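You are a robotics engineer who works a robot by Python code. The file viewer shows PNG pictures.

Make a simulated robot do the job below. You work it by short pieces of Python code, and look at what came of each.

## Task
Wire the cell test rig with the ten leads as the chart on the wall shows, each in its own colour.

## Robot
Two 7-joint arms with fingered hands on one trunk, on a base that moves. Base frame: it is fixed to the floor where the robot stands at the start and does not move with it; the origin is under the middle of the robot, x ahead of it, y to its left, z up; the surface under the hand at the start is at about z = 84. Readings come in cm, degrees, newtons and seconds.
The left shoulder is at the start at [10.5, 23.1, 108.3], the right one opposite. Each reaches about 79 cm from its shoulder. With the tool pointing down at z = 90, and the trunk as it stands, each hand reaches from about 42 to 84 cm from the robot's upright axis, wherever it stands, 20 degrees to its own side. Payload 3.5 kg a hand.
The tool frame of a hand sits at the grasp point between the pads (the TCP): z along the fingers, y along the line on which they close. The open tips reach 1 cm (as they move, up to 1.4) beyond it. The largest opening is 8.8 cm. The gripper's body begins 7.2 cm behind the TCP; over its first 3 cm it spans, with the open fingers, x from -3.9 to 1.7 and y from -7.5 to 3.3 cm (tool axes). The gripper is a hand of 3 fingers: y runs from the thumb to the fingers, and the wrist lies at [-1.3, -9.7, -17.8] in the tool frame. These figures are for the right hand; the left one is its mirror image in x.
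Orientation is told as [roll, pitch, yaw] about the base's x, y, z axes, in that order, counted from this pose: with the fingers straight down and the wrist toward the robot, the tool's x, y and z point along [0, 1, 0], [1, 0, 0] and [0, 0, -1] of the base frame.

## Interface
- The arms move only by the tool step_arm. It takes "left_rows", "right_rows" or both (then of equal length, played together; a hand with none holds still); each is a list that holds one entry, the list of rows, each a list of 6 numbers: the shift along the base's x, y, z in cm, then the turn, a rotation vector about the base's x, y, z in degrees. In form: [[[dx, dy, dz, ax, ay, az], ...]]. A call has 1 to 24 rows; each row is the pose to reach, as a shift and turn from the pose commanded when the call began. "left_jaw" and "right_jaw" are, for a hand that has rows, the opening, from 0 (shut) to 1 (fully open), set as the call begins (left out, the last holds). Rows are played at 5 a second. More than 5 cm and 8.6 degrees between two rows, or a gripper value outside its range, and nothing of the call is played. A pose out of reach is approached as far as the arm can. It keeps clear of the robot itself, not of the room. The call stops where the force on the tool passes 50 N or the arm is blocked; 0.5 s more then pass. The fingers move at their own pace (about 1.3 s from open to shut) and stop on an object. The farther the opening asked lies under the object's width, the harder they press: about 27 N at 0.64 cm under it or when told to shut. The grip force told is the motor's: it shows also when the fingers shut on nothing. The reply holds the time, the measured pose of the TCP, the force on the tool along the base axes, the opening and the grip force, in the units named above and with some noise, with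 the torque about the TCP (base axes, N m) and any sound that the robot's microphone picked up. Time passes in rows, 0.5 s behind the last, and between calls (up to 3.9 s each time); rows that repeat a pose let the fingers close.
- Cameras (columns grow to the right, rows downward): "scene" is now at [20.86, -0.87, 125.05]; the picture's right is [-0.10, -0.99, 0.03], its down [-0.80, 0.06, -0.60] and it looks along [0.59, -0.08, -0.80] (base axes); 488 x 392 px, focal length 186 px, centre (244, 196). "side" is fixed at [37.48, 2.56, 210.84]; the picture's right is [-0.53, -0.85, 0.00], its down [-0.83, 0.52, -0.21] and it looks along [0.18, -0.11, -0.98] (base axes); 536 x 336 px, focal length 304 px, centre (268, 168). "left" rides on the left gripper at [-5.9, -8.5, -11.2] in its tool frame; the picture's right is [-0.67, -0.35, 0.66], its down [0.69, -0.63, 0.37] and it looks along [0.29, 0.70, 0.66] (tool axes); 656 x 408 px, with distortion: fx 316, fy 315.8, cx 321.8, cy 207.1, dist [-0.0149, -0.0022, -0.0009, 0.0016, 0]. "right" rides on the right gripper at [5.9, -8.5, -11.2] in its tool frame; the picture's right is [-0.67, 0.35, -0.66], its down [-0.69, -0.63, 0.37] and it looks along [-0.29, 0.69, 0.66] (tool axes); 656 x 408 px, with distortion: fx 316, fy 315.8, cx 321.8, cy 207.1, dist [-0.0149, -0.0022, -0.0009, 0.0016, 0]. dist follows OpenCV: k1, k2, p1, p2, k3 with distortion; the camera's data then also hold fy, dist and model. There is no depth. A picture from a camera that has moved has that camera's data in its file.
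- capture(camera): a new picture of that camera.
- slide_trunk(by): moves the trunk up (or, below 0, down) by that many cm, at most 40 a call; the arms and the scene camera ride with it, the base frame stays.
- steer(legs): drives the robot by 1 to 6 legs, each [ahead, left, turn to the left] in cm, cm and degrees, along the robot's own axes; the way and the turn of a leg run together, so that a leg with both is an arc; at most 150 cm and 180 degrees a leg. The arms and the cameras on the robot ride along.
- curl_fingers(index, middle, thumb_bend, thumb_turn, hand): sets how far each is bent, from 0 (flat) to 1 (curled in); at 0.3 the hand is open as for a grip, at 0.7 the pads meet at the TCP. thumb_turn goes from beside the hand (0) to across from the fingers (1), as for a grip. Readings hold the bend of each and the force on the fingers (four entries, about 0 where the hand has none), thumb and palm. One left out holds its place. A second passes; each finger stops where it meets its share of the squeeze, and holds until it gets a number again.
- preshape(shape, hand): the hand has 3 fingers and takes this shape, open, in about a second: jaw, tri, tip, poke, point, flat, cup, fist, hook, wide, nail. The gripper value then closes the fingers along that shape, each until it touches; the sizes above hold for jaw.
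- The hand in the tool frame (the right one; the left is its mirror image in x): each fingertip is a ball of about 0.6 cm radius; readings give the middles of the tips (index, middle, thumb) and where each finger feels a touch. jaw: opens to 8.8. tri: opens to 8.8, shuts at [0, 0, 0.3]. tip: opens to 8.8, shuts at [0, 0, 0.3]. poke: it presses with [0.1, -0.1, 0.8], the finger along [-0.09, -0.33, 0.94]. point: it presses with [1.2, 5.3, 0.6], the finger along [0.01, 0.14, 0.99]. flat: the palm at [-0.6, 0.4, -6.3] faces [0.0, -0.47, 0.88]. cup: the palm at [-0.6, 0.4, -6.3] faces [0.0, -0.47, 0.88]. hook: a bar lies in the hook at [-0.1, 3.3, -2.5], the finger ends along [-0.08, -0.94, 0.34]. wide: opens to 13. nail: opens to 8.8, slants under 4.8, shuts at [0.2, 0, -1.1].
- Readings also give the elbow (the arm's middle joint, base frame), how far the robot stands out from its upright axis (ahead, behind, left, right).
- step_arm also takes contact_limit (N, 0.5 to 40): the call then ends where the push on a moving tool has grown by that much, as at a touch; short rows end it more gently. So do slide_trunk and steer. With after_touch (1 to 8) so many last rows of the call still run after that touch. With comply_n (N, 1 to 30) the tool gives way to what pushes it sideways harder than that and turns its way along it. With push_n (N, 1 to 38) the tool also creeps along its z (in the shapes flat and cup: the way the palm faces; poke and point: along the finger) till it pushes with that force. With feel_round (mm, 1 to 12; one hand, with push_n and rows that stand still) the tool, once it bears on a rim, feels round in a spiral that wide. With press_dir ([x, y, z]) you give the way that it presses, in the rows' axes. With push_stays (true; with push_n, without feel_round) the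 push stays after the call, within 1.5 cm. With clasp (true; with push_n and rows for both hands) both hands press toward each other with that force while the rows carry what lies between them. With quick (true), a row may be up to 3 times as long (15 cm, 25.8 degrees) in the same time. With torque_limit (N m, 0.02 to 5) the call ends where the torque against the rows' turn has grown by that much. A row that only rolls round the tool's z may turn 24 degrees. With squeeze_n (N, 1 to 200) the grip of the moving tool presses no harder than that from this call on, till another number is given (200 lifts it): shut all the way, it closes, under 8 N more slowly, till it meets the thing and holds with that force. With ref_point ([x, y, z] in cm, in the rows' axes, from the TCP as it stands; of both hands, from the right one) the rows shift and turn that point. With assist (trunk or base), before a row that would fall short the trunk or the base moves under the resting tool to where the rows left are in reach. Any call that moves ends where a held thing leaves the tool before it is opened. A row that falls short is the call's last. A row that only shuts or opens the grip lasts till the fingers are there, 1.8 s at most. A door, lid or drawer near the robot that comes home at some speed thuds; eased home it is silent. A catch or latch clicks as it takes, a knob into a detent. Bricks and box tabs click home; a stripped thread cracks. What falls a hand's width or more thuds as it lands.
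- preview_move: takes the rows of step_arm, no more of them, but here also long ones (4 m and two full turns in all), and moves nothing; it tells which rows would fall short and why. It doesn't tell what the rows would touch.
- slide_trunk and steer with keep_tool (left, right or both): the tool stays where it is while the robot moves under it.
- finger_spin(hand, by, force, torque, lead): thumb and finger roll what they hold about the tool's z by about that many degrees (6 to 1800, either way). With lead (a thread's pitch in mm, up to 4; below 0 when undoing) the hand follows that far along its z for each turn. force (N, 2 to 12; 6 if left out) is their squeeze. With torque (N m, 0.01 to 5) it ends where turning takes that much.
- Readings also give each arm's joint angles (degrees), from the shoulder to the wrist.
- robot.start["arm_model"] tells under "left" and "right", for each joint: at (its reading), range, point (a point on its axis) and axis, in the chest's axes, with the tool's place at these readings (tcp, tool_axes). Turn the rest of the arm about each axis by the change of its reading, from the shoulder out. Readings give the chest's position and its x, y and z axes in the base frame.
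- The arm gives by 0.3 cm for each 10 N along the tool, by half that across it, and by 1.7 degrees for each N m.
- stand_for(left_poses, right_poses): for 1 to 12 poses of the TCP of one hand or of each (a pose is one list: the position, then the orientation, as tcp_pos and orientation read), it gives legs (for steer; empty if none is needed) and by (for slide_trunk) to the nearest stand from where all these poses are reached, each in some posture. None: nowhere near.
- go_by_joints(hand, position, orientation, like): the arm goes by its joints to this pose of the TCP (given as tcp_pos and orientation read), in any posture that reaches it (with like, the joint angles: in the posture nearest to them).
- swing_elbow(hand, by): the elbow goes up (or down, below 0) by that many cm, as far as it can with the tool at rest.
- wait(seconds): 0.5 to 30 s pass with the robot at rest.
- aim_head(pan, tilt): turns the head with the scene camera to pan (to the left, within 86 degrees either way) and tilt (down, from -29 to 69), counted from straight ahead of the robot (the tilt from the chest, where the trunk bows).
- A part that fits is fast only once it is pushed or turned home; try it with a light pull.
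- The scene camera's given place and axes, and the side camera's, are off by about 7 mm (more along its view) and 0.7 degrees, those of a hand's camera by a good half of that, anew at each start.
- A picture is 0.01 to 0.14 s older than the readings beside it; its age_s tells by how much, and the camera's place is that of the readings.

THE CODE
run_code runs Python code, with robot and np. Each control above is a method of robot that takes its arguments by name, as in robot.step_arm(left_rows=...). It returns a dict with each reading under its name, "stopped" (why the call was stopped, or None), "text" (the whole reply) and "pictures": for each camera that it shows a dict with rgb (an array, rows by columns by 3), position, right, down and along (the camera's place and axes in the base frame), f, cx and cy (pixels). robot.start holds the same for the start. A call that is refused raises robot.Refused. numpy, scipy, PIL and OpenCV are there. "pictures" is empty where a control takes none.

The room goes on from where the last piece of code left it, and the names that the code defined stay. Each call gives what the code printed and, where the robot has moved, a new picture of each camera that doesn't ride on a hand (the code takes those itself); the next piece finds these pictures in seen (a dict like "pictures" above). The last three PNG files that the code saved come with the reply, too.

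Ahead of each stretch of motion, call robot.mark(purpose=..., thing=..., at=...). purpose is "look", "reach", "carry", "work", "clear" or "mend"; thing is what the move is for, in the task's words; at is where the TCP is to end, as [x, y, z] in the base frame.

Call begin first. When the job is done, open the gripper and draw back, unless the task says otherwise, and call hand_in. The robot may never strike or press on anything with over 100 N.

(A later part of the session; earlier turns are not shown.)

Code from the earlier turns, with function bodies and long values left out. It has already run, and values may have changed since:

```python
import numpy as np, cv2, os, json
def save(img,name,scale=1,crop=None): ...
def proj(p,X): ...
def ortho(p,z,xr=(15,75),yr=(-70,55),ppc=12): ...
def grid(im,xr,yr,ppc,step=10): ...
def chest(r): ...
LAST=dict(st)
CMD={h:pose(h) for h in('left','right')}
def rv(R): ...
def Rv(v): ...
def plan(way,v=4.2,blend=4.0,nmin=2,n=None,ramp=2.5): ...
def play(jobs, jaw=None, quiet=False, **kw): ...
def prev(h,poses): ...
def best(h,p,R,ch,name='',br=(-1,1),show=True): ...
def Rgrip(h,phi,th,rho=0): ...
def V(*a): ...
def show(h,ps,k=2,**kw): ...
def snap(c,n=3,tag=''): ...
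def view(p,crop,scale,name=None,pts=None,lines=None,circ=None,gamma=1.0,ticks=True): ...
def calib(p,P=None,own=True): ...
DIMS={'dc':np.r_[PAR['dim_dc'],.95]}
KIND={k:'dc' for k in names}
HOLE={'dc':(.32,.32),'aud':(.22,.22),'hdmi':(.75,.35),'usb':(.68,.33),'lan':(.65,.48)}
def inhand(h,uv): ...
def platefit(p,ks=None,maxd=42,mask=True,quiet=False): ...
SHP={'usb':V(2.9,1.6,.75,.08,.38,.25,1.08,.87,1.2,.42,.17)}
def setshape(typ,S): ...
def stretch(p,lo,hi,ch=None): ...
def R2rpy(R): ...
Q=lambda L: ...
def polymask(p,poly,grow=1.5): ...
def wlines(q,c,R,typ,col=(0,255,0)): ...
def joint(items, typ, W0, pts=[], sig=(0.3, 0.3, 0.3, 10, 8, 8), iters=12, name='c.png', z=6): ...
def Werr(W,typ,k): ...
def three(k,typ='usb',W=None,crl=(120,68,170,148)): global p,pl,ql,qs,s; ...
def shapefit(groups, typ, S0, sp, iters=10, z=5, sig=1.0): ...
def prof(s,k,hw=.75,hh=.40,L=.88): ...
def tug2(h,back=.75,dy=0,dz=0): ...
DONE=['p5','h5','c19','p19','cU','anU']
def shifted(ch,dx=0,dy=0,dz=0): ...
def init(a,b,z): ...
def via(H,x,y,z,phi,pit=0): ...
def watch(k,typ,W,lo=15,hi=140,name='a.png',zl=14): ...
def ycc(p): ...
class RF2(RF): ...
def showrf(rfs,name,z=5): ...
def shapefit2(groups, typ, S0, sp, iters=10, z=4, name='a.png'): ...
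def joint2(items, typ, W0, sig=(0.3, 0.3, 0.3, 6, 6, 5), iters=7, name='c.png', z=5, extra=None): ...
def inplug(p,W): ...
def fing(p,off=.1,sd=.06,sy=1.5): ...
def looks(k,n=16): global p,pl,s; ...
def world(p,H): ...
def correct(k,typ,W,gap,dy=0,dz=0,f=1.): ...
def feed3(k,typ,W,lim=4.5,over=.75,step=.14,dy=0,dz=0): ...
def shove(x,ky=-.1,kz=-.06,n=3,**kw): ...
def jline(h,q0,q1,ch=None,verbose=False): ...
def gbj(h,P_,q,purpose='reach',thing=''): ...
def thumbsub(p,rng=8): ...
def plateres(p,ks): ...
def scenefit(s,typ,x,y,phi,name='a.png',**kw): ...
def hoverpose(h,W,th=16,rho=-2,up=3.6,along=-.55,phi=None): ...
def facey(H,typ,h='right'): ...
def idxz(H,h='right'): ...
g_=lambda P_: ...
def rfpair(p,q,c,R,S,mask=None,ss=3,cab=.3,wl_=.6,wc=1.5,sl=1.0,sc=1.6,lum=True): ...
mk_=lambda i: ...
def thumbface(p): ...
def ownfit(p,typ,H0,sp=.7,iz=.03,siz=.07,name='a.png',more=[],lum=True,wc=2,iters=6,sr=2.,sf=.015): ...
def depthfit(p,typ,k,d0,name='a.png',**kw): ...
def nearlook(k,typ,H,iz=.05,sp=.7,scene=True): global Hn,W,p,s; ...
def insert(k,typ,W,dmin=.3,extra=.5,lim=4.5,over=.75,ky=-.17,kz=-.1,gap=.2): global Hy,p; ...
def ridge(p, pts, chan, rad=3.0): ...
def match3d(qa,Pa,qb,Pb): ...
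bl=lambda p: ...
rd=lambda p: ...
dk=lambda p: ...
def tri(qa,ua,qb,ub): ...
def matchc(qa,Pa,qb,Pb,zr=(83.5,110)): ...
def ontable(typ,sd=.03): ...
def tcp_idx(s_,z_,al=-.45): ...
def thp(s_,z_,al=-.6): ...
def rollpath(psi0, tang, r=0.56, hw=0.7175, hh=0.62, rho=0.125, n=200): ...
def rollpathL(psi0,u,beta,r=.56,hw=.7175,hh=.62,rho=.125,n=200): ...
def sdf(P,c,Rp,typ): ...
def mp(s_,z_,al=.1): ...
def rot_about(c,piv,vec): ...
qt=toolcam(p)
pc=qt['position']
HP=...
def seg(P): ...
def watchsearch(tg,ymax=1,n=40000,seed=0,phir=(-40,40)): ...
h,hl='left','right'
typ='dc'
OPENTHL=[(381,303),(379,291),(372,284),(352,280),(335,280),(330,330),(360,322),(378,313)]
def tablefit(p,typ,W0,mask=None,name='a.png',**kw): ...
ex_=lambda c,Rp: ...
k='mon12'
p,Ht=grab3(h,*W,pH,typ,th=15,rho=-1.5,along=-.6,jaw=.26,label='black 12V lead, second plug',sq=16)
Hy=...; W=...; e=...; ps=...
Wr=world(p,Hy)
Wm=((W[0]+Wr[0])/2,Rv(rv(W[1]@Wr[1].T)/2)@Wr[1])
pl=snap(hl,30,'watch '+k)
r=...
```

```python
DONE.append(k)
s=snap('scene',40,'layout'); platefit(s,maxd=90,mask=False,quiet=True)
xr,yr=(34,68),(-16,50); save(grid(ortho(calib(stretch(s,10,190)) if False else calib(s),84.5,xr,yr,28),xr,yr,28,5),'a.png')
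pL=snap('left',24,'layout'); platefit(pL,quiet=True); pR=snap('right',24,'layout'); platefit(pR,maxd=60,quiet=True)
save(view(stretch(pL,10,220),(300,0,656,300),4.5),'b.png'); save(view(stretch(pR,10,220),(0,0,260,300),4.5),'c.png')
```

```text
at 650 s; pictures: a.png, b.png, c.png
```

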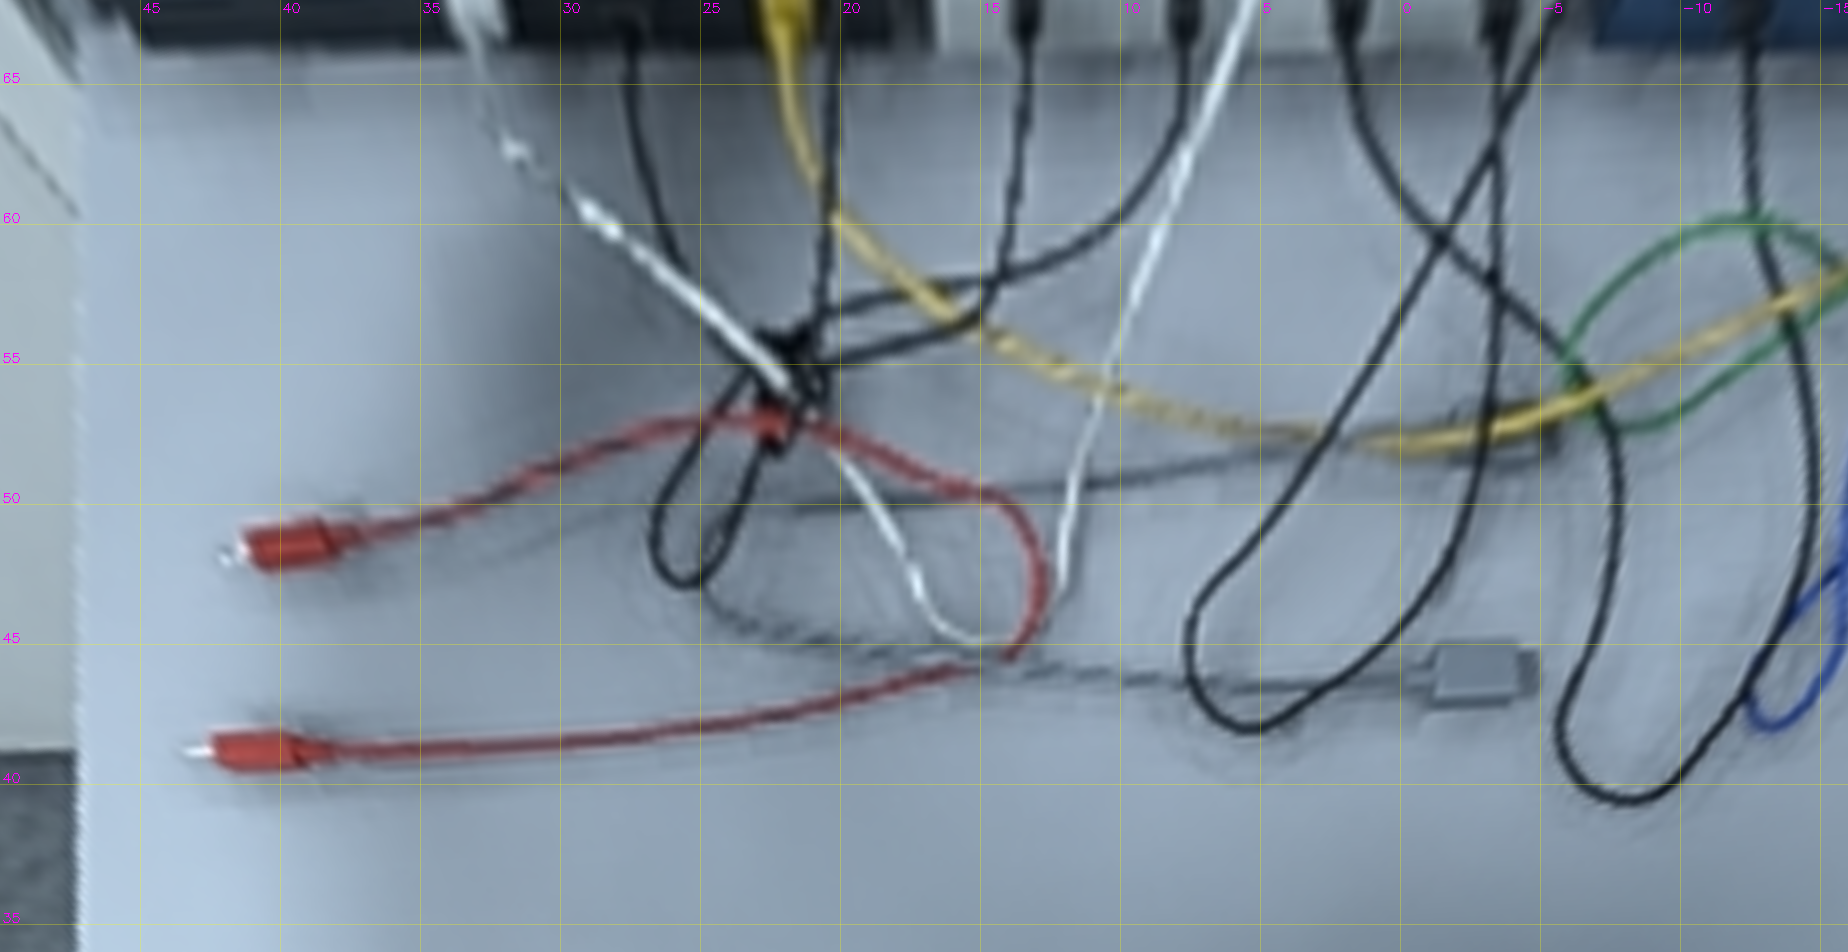

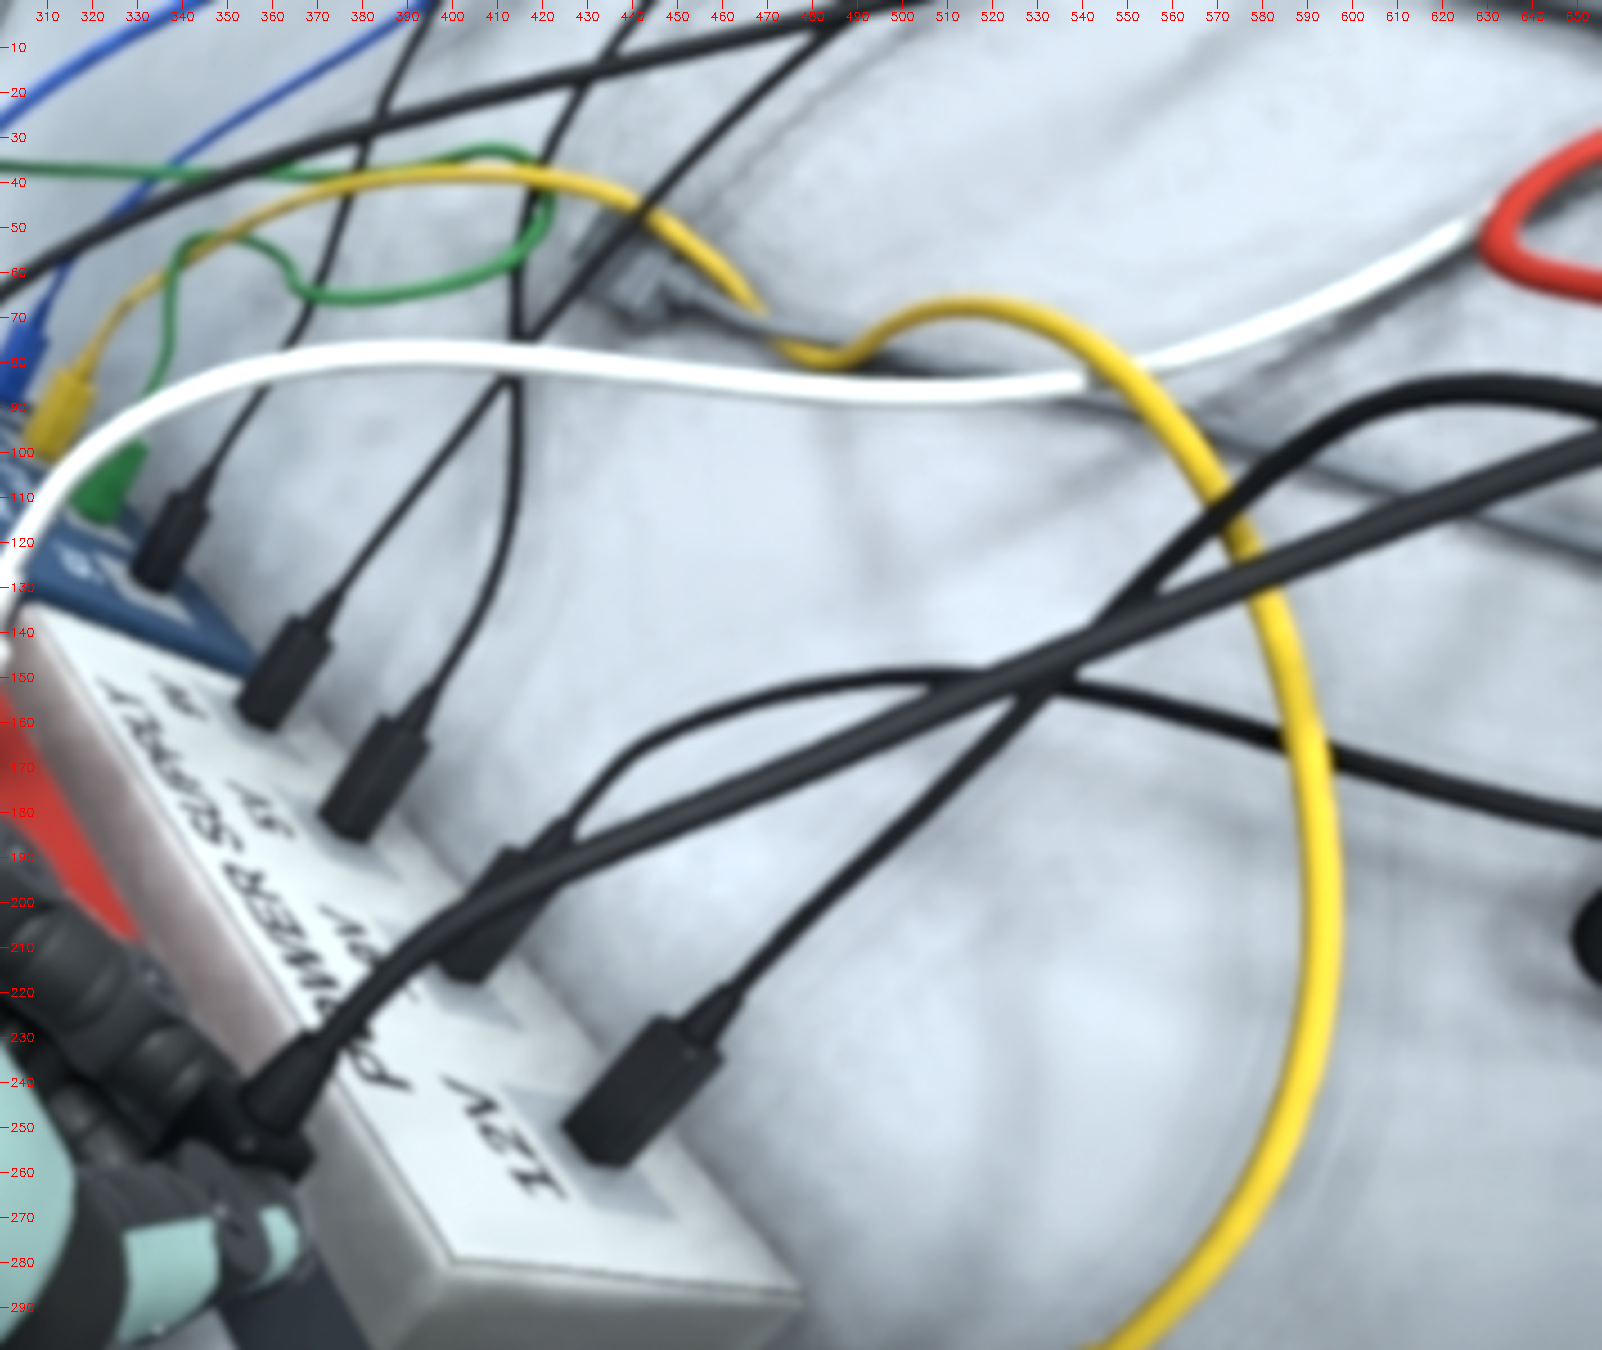

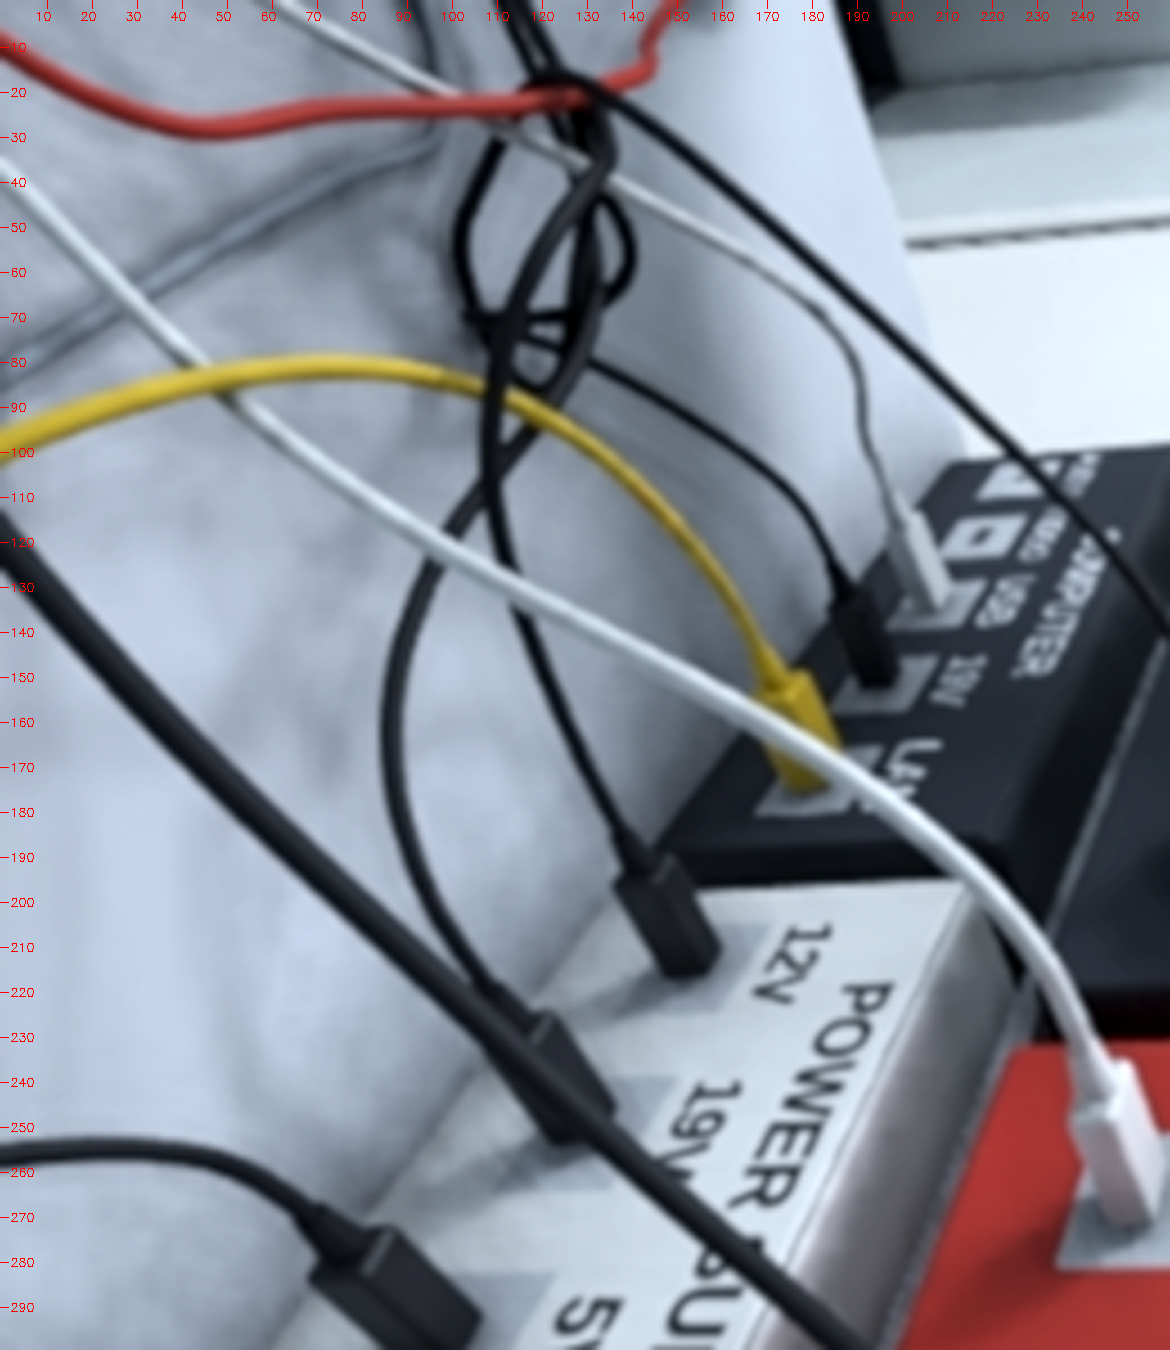

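```python
print(SHP,DIMS,KIND,HOLE); ch=chest(LAST)
for nm,P_,a in(('gn',V(44,-2.1,85.1),(-90,15,-2)),('hov',V(44,-2.1,89),(-90,15,-2))): best('left',P_,Rgrip('left',*a),ch,nm); best('right',P_,Rgrip('right',*a),ch,nm)
```

```text
{'usb': array([3.  , 1.55, 0.89, 0.14, 0.4 , 0.26, 1.09, 0.88, 1.2 , 0.45, 0.23]), 'dc': array([2.86, 1.11, 1.11, 0.1 , 0.4 , 0.26, 1.  , 0.98, 0.5 , 0.5 , 0.19]), 'lan': array([2.93, 1.44, 1.24, 0.12, 0.4 , 0.25, 1.01, 1.14, 1.2 , 0.72, 0.19])} {'dc': array([2.86, 1.11, 1.11, 0.98]), 'usb': array([3.  , 1.55, 0.89, 0.88]), 'lan': array([2.93, 1.44, 1.24, 1.14]), 'hdmi': array([2.8 , 2.  , 1.05, 1.  ]), 'aud': array([2.8, 1. , 1. , 1.3])} {'spk': 'aud', 'monV': 'hdmi', 'mon12': 'dc', 'anU': 'usb', 'an9': 'dc', 'anL': 'lan', 'prL': 'lan', 'cA': 'aud', 'cV': 'hdmi', 'cU': 'usb', 'c19': 'dc', 'cL': 'lan', 'p12': 'dc', 'p19': 'dc', 'p5': 'dc', 'p9': 'dc', 'h5': 'dc', 'h1': 'lan', 'h2': 'lan', 'h3': 'lan'} {'dc': (0.32, 0.32), 'aud': (0.22, 0.22), 'hdmi': (0.75, 0.35), 'usb': (0.68, 0.33), 'lan': (0.65, 0.48)}
gn l | m17 [123, -6, -130, 37, -139, -104, -112] el[35, 21, 111] J7 -116..-52 | m22 [110, -1, -93, 38, -68, 109, 15] el[37, 24, 107] J7 -4..16
gn r | m5 [144, 41, -142, 138, 69, -69, 149] el[34, -12, 128] J7 135..152 | m5 [144, 41, -142, 138, -149, 69, -69] el[34, -12, 128] J7 -171..-61
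hov l | m19 [128, -3, -128, 40, -137, -107, -109] el[35, 21, 114] J7 -113..-44 | m25 [114, 2, -91, 40, -68, 111, 16] el[38, 24, 110] J7 -4..17
hov r | m4 [149, 48, -139, 140, 76, -69, 140] el[31, -15, 130] J7 134..142 | m4 [149, 48, -139, 140, -142, 69, -78] el[31, -15, 130] J7 -166..-71
at 650 s; pictures: none, as the robot has not moved
```

```python
sd=snap('side',48,'layout')
xr,yr=(34,68),(-16,50); save(grid(ortho(calib(stretch(sd,10,170)) if False else calib(sd),86,xr,yr,28),xr,yr,28,5),'a.png')
save(view(stretch(s,10,200),(255,150,385,295),9),'b.png'); save(view(stretch(sd,10,170),(220,170,300,250),14),'c.png')
```

```text
at 650 s; pictures: a.png, b.png, c.png
```

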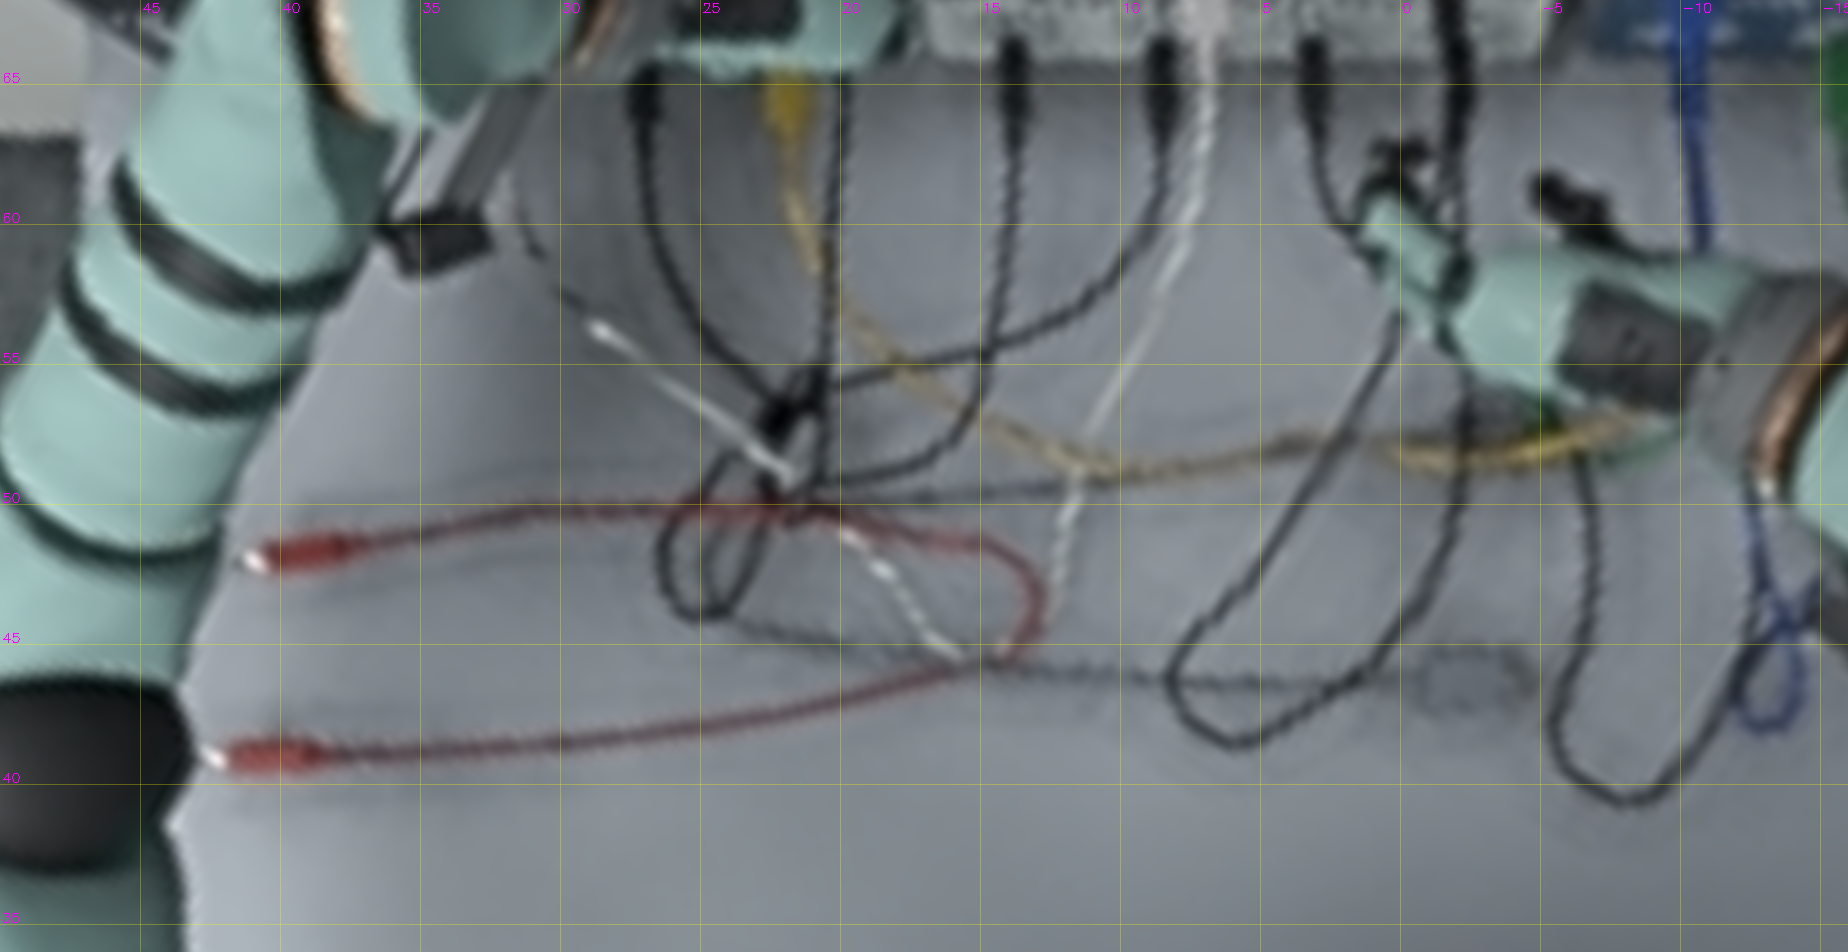

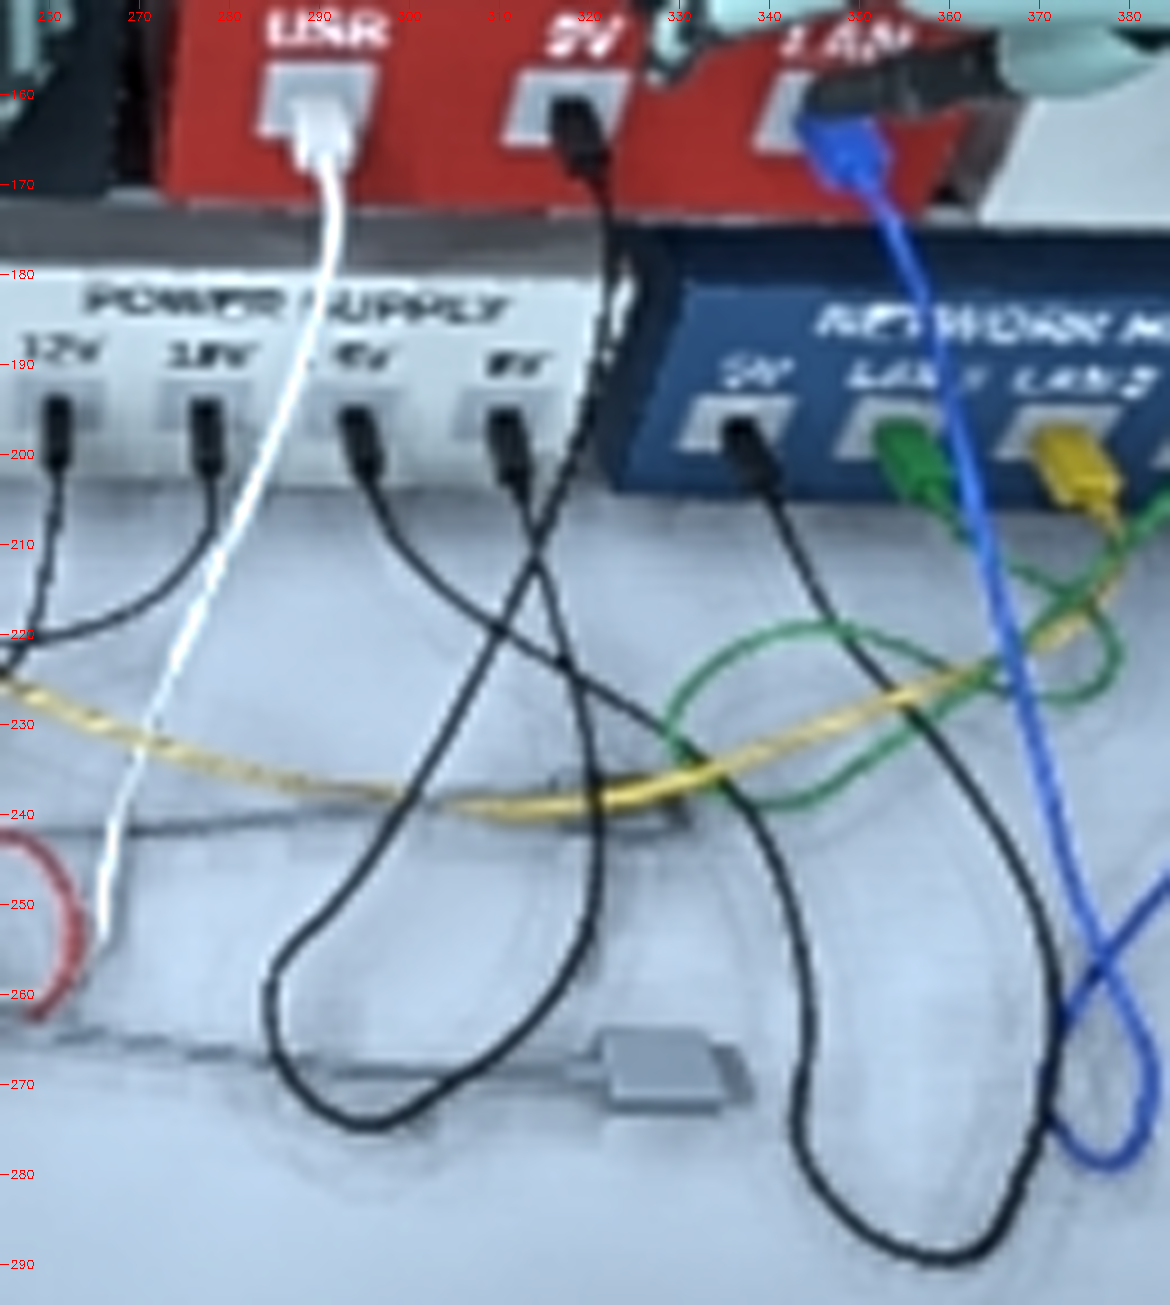

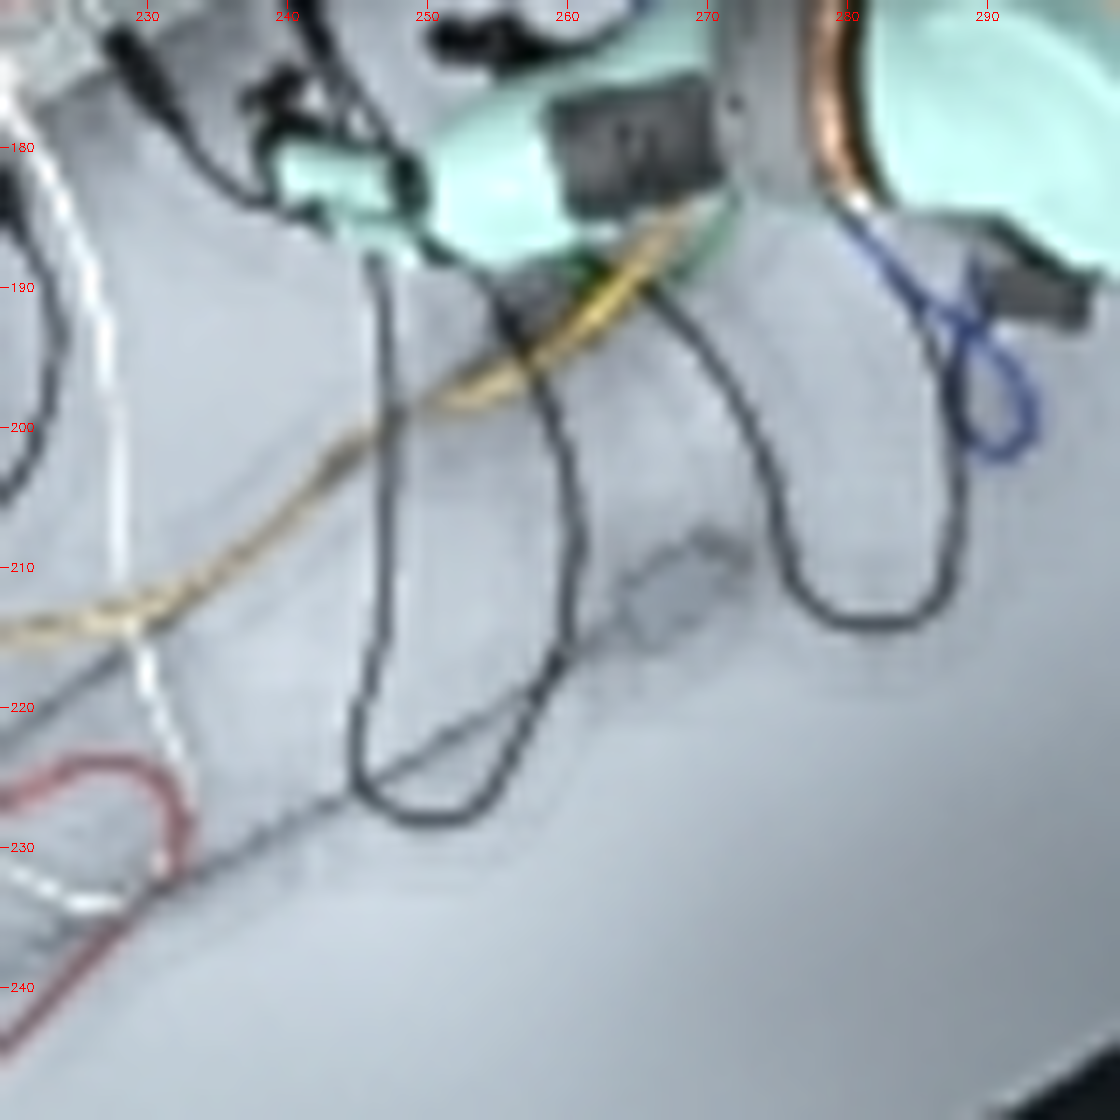

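```python
qs,qd=calib(s),calib(sd)
def o2uv(q,P,z,xr=(34,68),yr=(-16,50),ppc=28,n=1):
    P=np.array(P,float)
    if n>1: P=np.vstack([np.linspace(a,b,n,endpoint=False) for a,b in zip(P,P[1:])]+[P[-1:]])
    return proj(q,np.c_[xr[1]-P[:,1]/ppc,yr[1]-P[:,0]/ppc,np.full(len(P),z)])
A_={'an9':[(1440,240),(1330,440),(1270,530),(1200,600),(1190,680),(1250,730),(1330,685),(1400,630),(1460,545),(1490,440),(1497,280)],
'white':[(1190,150),(1130,310),(1100,400),(1075,490),(1060,590),(1000,640),(930,615),(900,545),(840,460),(790,385),(700,305),(590,210)],
'red':[(330,535),(450,510),(560,465),(680,425),(770,420),(850,440),(930,480),(1000,497),(1035,545),(1040,600),(1010,658)],
'small':[(745,375),(700,440),(660,510),(660,570),(690,585),(730,540),(765,450)],
'yellow':[(840,220),(950,320),(1100,395),(1250,430),(1330,440),(1400,445),(1490,435),(1590,405)]}
B_={'an9':[(1400,330),(1340,440),(1270,545),(1200,630),(1175,680),(1235,745),(1300,710),(1380,660),(1440,560),(1465,450),(1465,380)],
'white':[(1205,60),(1195,220),(1140,330),(1080,470),(1055,590),(1000,660),(940,645),(885,575),(840,530),(790,470),(700,400),(600,328),(520,210)],
'red':[(280,560),(350,548),(450,525),(560,510),(680,510),(770,510),(850,520),(930,540),(990,548),(1035,585),(1035,630),(1000,662)],
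'small':[(790,400),(745,440),(690,505),(662,560),(680,610),(715,615),(745,570),(770,510),(790,450)],
'yellow':[(790,150),(830,290),(950,390),(1100,465),(1200,465),(1300,440),(1400,452),(1490,460),(1600,435)]}
for n_ in A_: print(n_,matchc(qs,o2uv(qs,A_[n_],84.5),qd,o2uv(qd,B_[n_],86,n=6),zr=(82,101)))
```

```text
an9 [[[53.6, 1.1, 91.0]], [[50.7, 3.2, 86.7], [42.2, 6.6, 98.3]], [[48.1, 5.0, 86.0], [42.7, 7.1, 94.3]], [], [[43.3, 7.6, 85.3]], [[41.7, 5.5, 85.1]], [[43.3, 2.7, 85.0]], [], [], [[42.8, 2.4, 97.4], [50.0, -1.9, 87.6]], []]
white [[[64.1, 7.2, 83.0], [55.7, 8.8, 91.7]], [[53.1, 10.3, 89.1]], [[52.3, 10.9, 86.3], [48.0, 11.5, 92.0], [46.1, 11.8, 94.5]], [[48.5, 11.9, 87.4], [46.4, 12.1, 90.5]], [], [[44.4, 14.3, 85.7]], [[45.3, 16.7, 85.7]], [[46.7, 17.7, 87.4]], [[48.8, 19.6, 88.4]], [[50.6, 21.1, 89.2]], [[52.9, 23.9, 89.5]], [[55.3, 27.1, 90.2]]]
red [[[48.5, 37.9, 85.1]], [[49.4, 33.7, 85.1]], [[49.7, 29.2, 86.9]], [[49.5, 24.6, 89.0]], [[49.4, 21.7, 89.3]], [[49.1, 19.2, 88.8]], [[48.6, 16.7, 87.8]], [[48.2, 14.4, 87.5]], [[47.2, 13.1, 86.6], [44.5, 13.4, 90.8]], [], [[45.1, 13.9, 83.4]]]
small [[[52.4, 22.9, 87.3], [48.0, 21.8, 92.9]], [[50.7, 24.5, 86.6], [45.7, 23.0, 93.5]], [[48.6, 26.0, 86.2], [46.1, 25.0, 90.0]], [[48.5, 26.8, 83.1], [47.4, 26.3, 84.8]], [[46.1, 25.0, 86.1]], [[47.3, 23.5, 86.7]], [[53.6, 23.1, 82.2], [49.9, 22.2, 87.3]]]
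yellow [[[56.9, 19.6, 88.0]], [[54.0, 16.0, 87.6]], [[51.4, 11.1, 87.7]], [[51.8, 5.6, 85.6]], [[52.3, 2.5, 84.4]], [[52.0, 0.0, 84.6]], [[51.7, -2.7, 85.6]], [[52.1, -5.8, 86.3]]]
at 650 s; pictures: none, as the robot has not moved
```

```python
k='cV'; typ='hdmi'; setshape('hdmi',(3.0,2.0,1.0,.14,.395,.259,1.05,.9,1.4,.48,.15))
W0=(V(43.8,-2.7,84.69),Rv([0,0,-87]))
hov=hoverpose(h,W0,th=15,rho=-2,up=4.0); c=CMD[h]
way=[c,(c[0]+V(-1.8,0,3.2),c[1]),(V(52,14,103),Rgrip(h,-18,15,-2)),(V(44,3,97),Rgrip(h,-65,15,-2)),(hov[0]+V(-.5,0,2.5),hov[1]),hov]
psL=[c,c]+plan(way,blend=2.5,v=4.2); show(h,psL,k=3); r=prev(h,psL)
cr_=CMD[hl]; PR=(V(50,-22,108),Rgrip(hl,0,22,-5)); pr=plan([cr_,PR],v=4.2); psR=pr+[PR]*(len(psL)-len(pr)); show(hl,pr,k=3)
print(min(np.linalg.norm((a[0]+(HP*[-1,1,1])@a[1].T)[:,None]-(b[0]+HP@b[1].T)[None],axis=2).min() for a,b in zip(psL,psR)))
```

```text
[ 64.   17.8 101. ] [ 100.   41.  -55.   67. -101.   83.  107.] 0.0 el [ 40.  46. 110.] wr [ 61.  28. 118.]
[ 58.3  16.4 103.8] [107.  49. -66.  80. -86.  76. 111.] 0.0 el [ 38.  48. 114.] wr [ 56.  27. 121.]
[ 50.1  11.4 101.6] [108.  46. -68.  89. -77.  75.  99.] 0.0 el [ 39.  47. 114.] wr [ 52.  22. 119.]
[46.   5.8 98.5] [109.  34. -71.  81. -72.  84.  75.] 0.0 el [ 40.  41. 113.] wr [ 52.  15. 116.]
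[43.6  0.3 94.1] [112.  17. -78.  63. -71.  98.  44.] 0.0 el [ 40.  32. 112.] wr [ 53.   6. 111.]
[43.7 -2.1 89.1] [111.   4. -85.  45. -72. 108.  24.] 0.0 el [ 38.  26. 109.] wr [ 54.   2. 106.]
17 rows; max step 4.22 8.03 8.03
left hand would fall short: row 15, 16, 17 (row 15: the arm would meet the other arm; short by 2.8 cm and 8.0 degrees; the last pose is in reach with the trunk moved by -10.0 cm; with assist the robot looks for a place from which the rows are in reach)
left fingertips at the last pose, as now bent (base frame): [[42.7, -1.7, 88.6], [42.8, -3.0, 89.0], [44.5, -1.9, 88.7]]
[ 56.   -4.9 107.1] [105.  93. -78. 110. -54.  38.  98.] 0.0 el [ 23. -35. 117.] wr [ 46. -18. 119.]
[ 52.2 -15.6 107.7] [ 96. 102. -66. 101. -56.  69.  81.] 0.0 el [ 18. -37. 117.] wr [ 45. -28. 122.]
[ 50. -22. 108.] [ 91. 104. -61.  92. -62.  88.  70.] 0.0 el [ 17. -37. 117.] wr [ 45. -33. 124.]
8 rows; max step 3.8 3.97 3.97
15.777822174800894
at 650 s; pictures: scene, side
```

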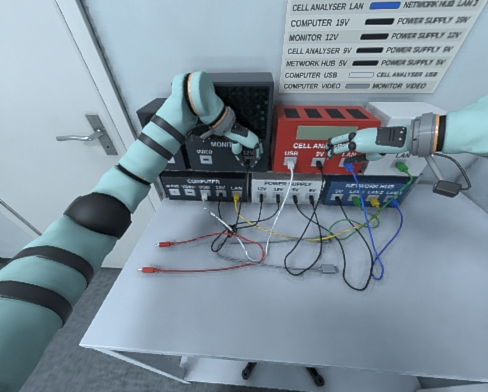

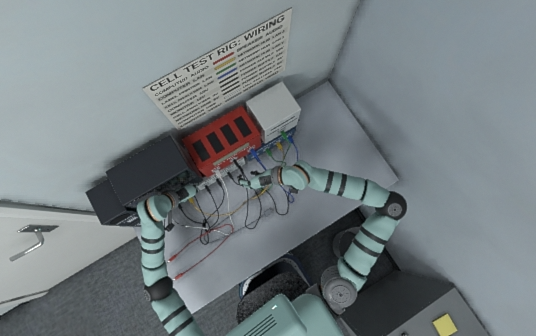

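```python
PR=(V(44,-19,102),Rgrip(hl,-5,12,-2)); X=(np.array([W0[0],[52,-3.5,84.7],[47,25,84.7]])-PR[0])@PR[1]; print(proj(qt,X).round(),np.linalg.norm(X-pc,axis=1),inhand('right',proj(qt,X)))
pr=plan([cr_,(V(50,-13,107),Rgrip(hl,-2,26,-10)),PR],v=4.2); psR=pr+[PR]*(len(psL)-len(pr)); show(hl,pr,k=4)
print(min(np.linalg.norm((a[0]+(HP*[-1,1,1])@a[1].T)[:,None]-(b[0]+HP@b[1].T)[None],axis=2).min() for a,b in zip(psL,psR)))
robot.mark(purpose='reach',thing='grey lead, first plug',at=[round(v,1) for v in hov[0]])
r=play({h:psL,hl:psR},jaw={h:.36}); pH=p=snap(h,24,'hover grey1'); pl=snap(hl,24,'grey1'); platefit(pl,maxd=60)
save(view(stretch(p,10,220),(0,0,656,408),2),'a.png'); save(view(stretch(pl,10,220),(0,0,656,408),2),'b.png')
```

```text
[[233. 170.]
 [276. 225.]
 [319.  88.]] [36.54 38.81 58.97] [False False False]
[ 50.9 -11.6 107. ] [ 98. 103. -69. 110. -55.  59.  91.] 0.0 el [ 18. -37. 117.] wr [ 43. -24. 121.]
[ 44. -19. 102.] [ 85. 112. -62. 111. -60.  78.  85.] 0.0 el [ 13. -37. 117.] wr [ 41. -29. 119.]
8 rows; max step 4.11 6.58 6.58
13.825440898148912
left tcp [43.78, -2.03, 89.02] [15.2, -2.2, -177.0] F [0.9, -0.1, -0.4] M [-0.01, -0.02, -0.01] w 3.14 g 0.1 ff [0.0, 0.0, 0.0, 0.0, 0.0, 0.0]
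   q [99.7, 1.0, -56.9, 46.8, -109.7, 122.5, 24.4] elbow [38.07, 26.31, 103.66] tips [[-0.46, 2.19, 0.43], [0.89, 2.22, 0.41], [-0.03, -2.26, 0.25]]
right tcp [44.03, -18.77, 102.15] [-12.0, -1.9, 85.0] F [0.4, 0.8, 0.2] M [-0.01, -0.01, -0.01] w 3.11 g 0.1 ff [0.0, 0.0, 0.0, 0.1, 0.1, 0.0]
   q [114.7, 112.2, -90.7, 111.6, -62.8, 79.4, 86.1] elbow [12.87, -37.21, 116.66] tips [[0.47, 2.11, 0.26], [-0.91, 2.09, 0.38], [0.03, -2.12, 0.2]]
   stopped: None | clock: 654.9 | left joints allow a turn about the tool's z of: [20.0, -110.0] | right joints allow a turn about the tool's z of: [50.0, -290.0]
true-reading [0.03 0.03 0.05] rot [ 0.01  0.06 -0.  ] {'anL': (4, 0.27), 'h5': (1, 1.8), 'h1': (18, 0.25)}
at 655 s; pictures: scene, side, a.png, b.png
```

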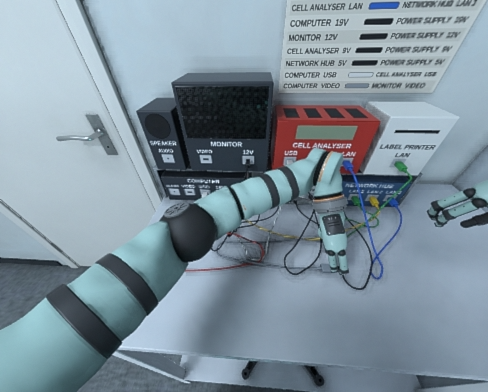

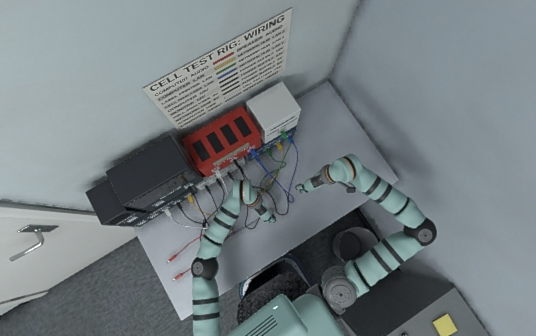

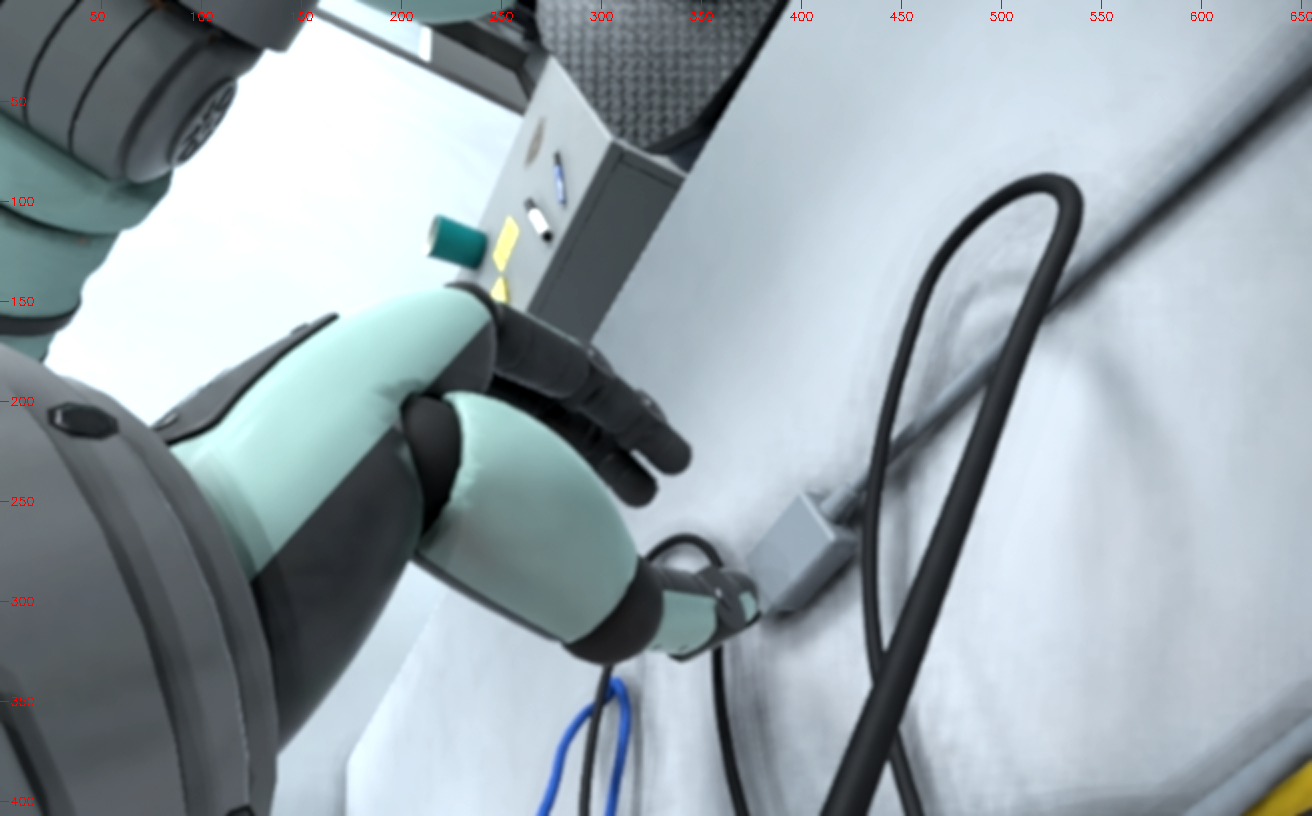

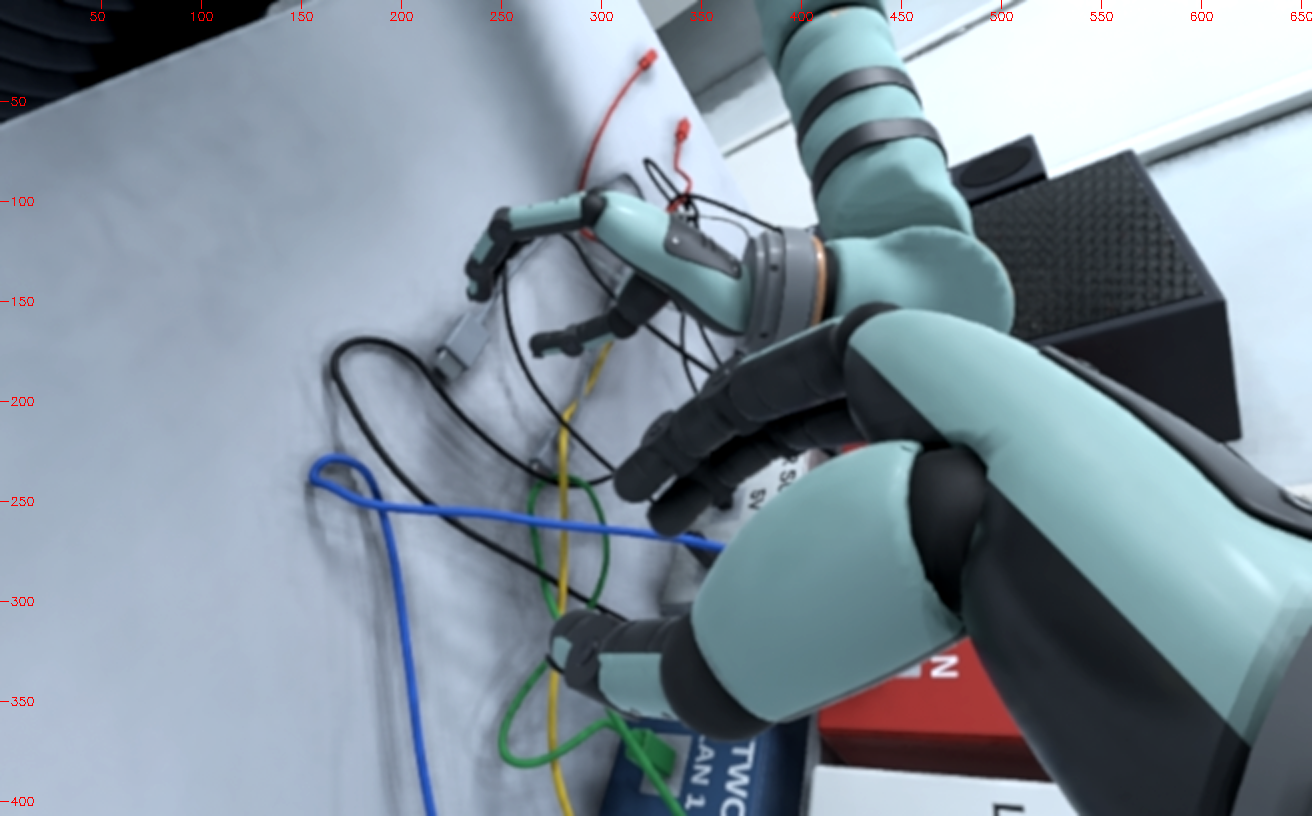

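```python
q=calib(p); ql=calib(pl); cr=(360,225,450,320); cl=(205,140,260,200)
W=joint2([(p,polymask(p,OPENTHL,2)|polymask(p,[(430,200),(460,200),(460,330),(428,330)],1),dict(sl=1.0)),(pl,polymask(pl,[(228,120),(260,120),(250,152),(232,152)],1)|polymask(pl,[(200,172),(206,170),(232,200),(222,203)],1),dict(sl=1.0))],typ,W0,sig=(.6,.6,.05,2,2,6),name='b.png',iters=6); print(W[0],R2rpy(W[1]))
save(np.vstack([np.hstack([view(stretch(p,40,200),cr,9,lines=wlines(q,*W,typ)),view(stretch(p,40,200),cr,9)]),np.pad(np.hstack([view(stretch(pl,40,200),cl,14,lines=wlines(ql,*W,typ)),view(stretch(pl,40,200),cl,14)]),((0,0),(0,80),(0,0)))]),'a.png')
```

```text
change [-0.17  0.1   0.02  3.37  3.64 -0.87] +- [0.01 0.01 0.01 0.36 0.34 0.2 ] tip sd [0.01 0.01] rms [4.4, 5.5]
[43.89 -2.53 84.71] [  3.35   3.66 -87.77]
at 655 s; pictures: b.png, a.png
```

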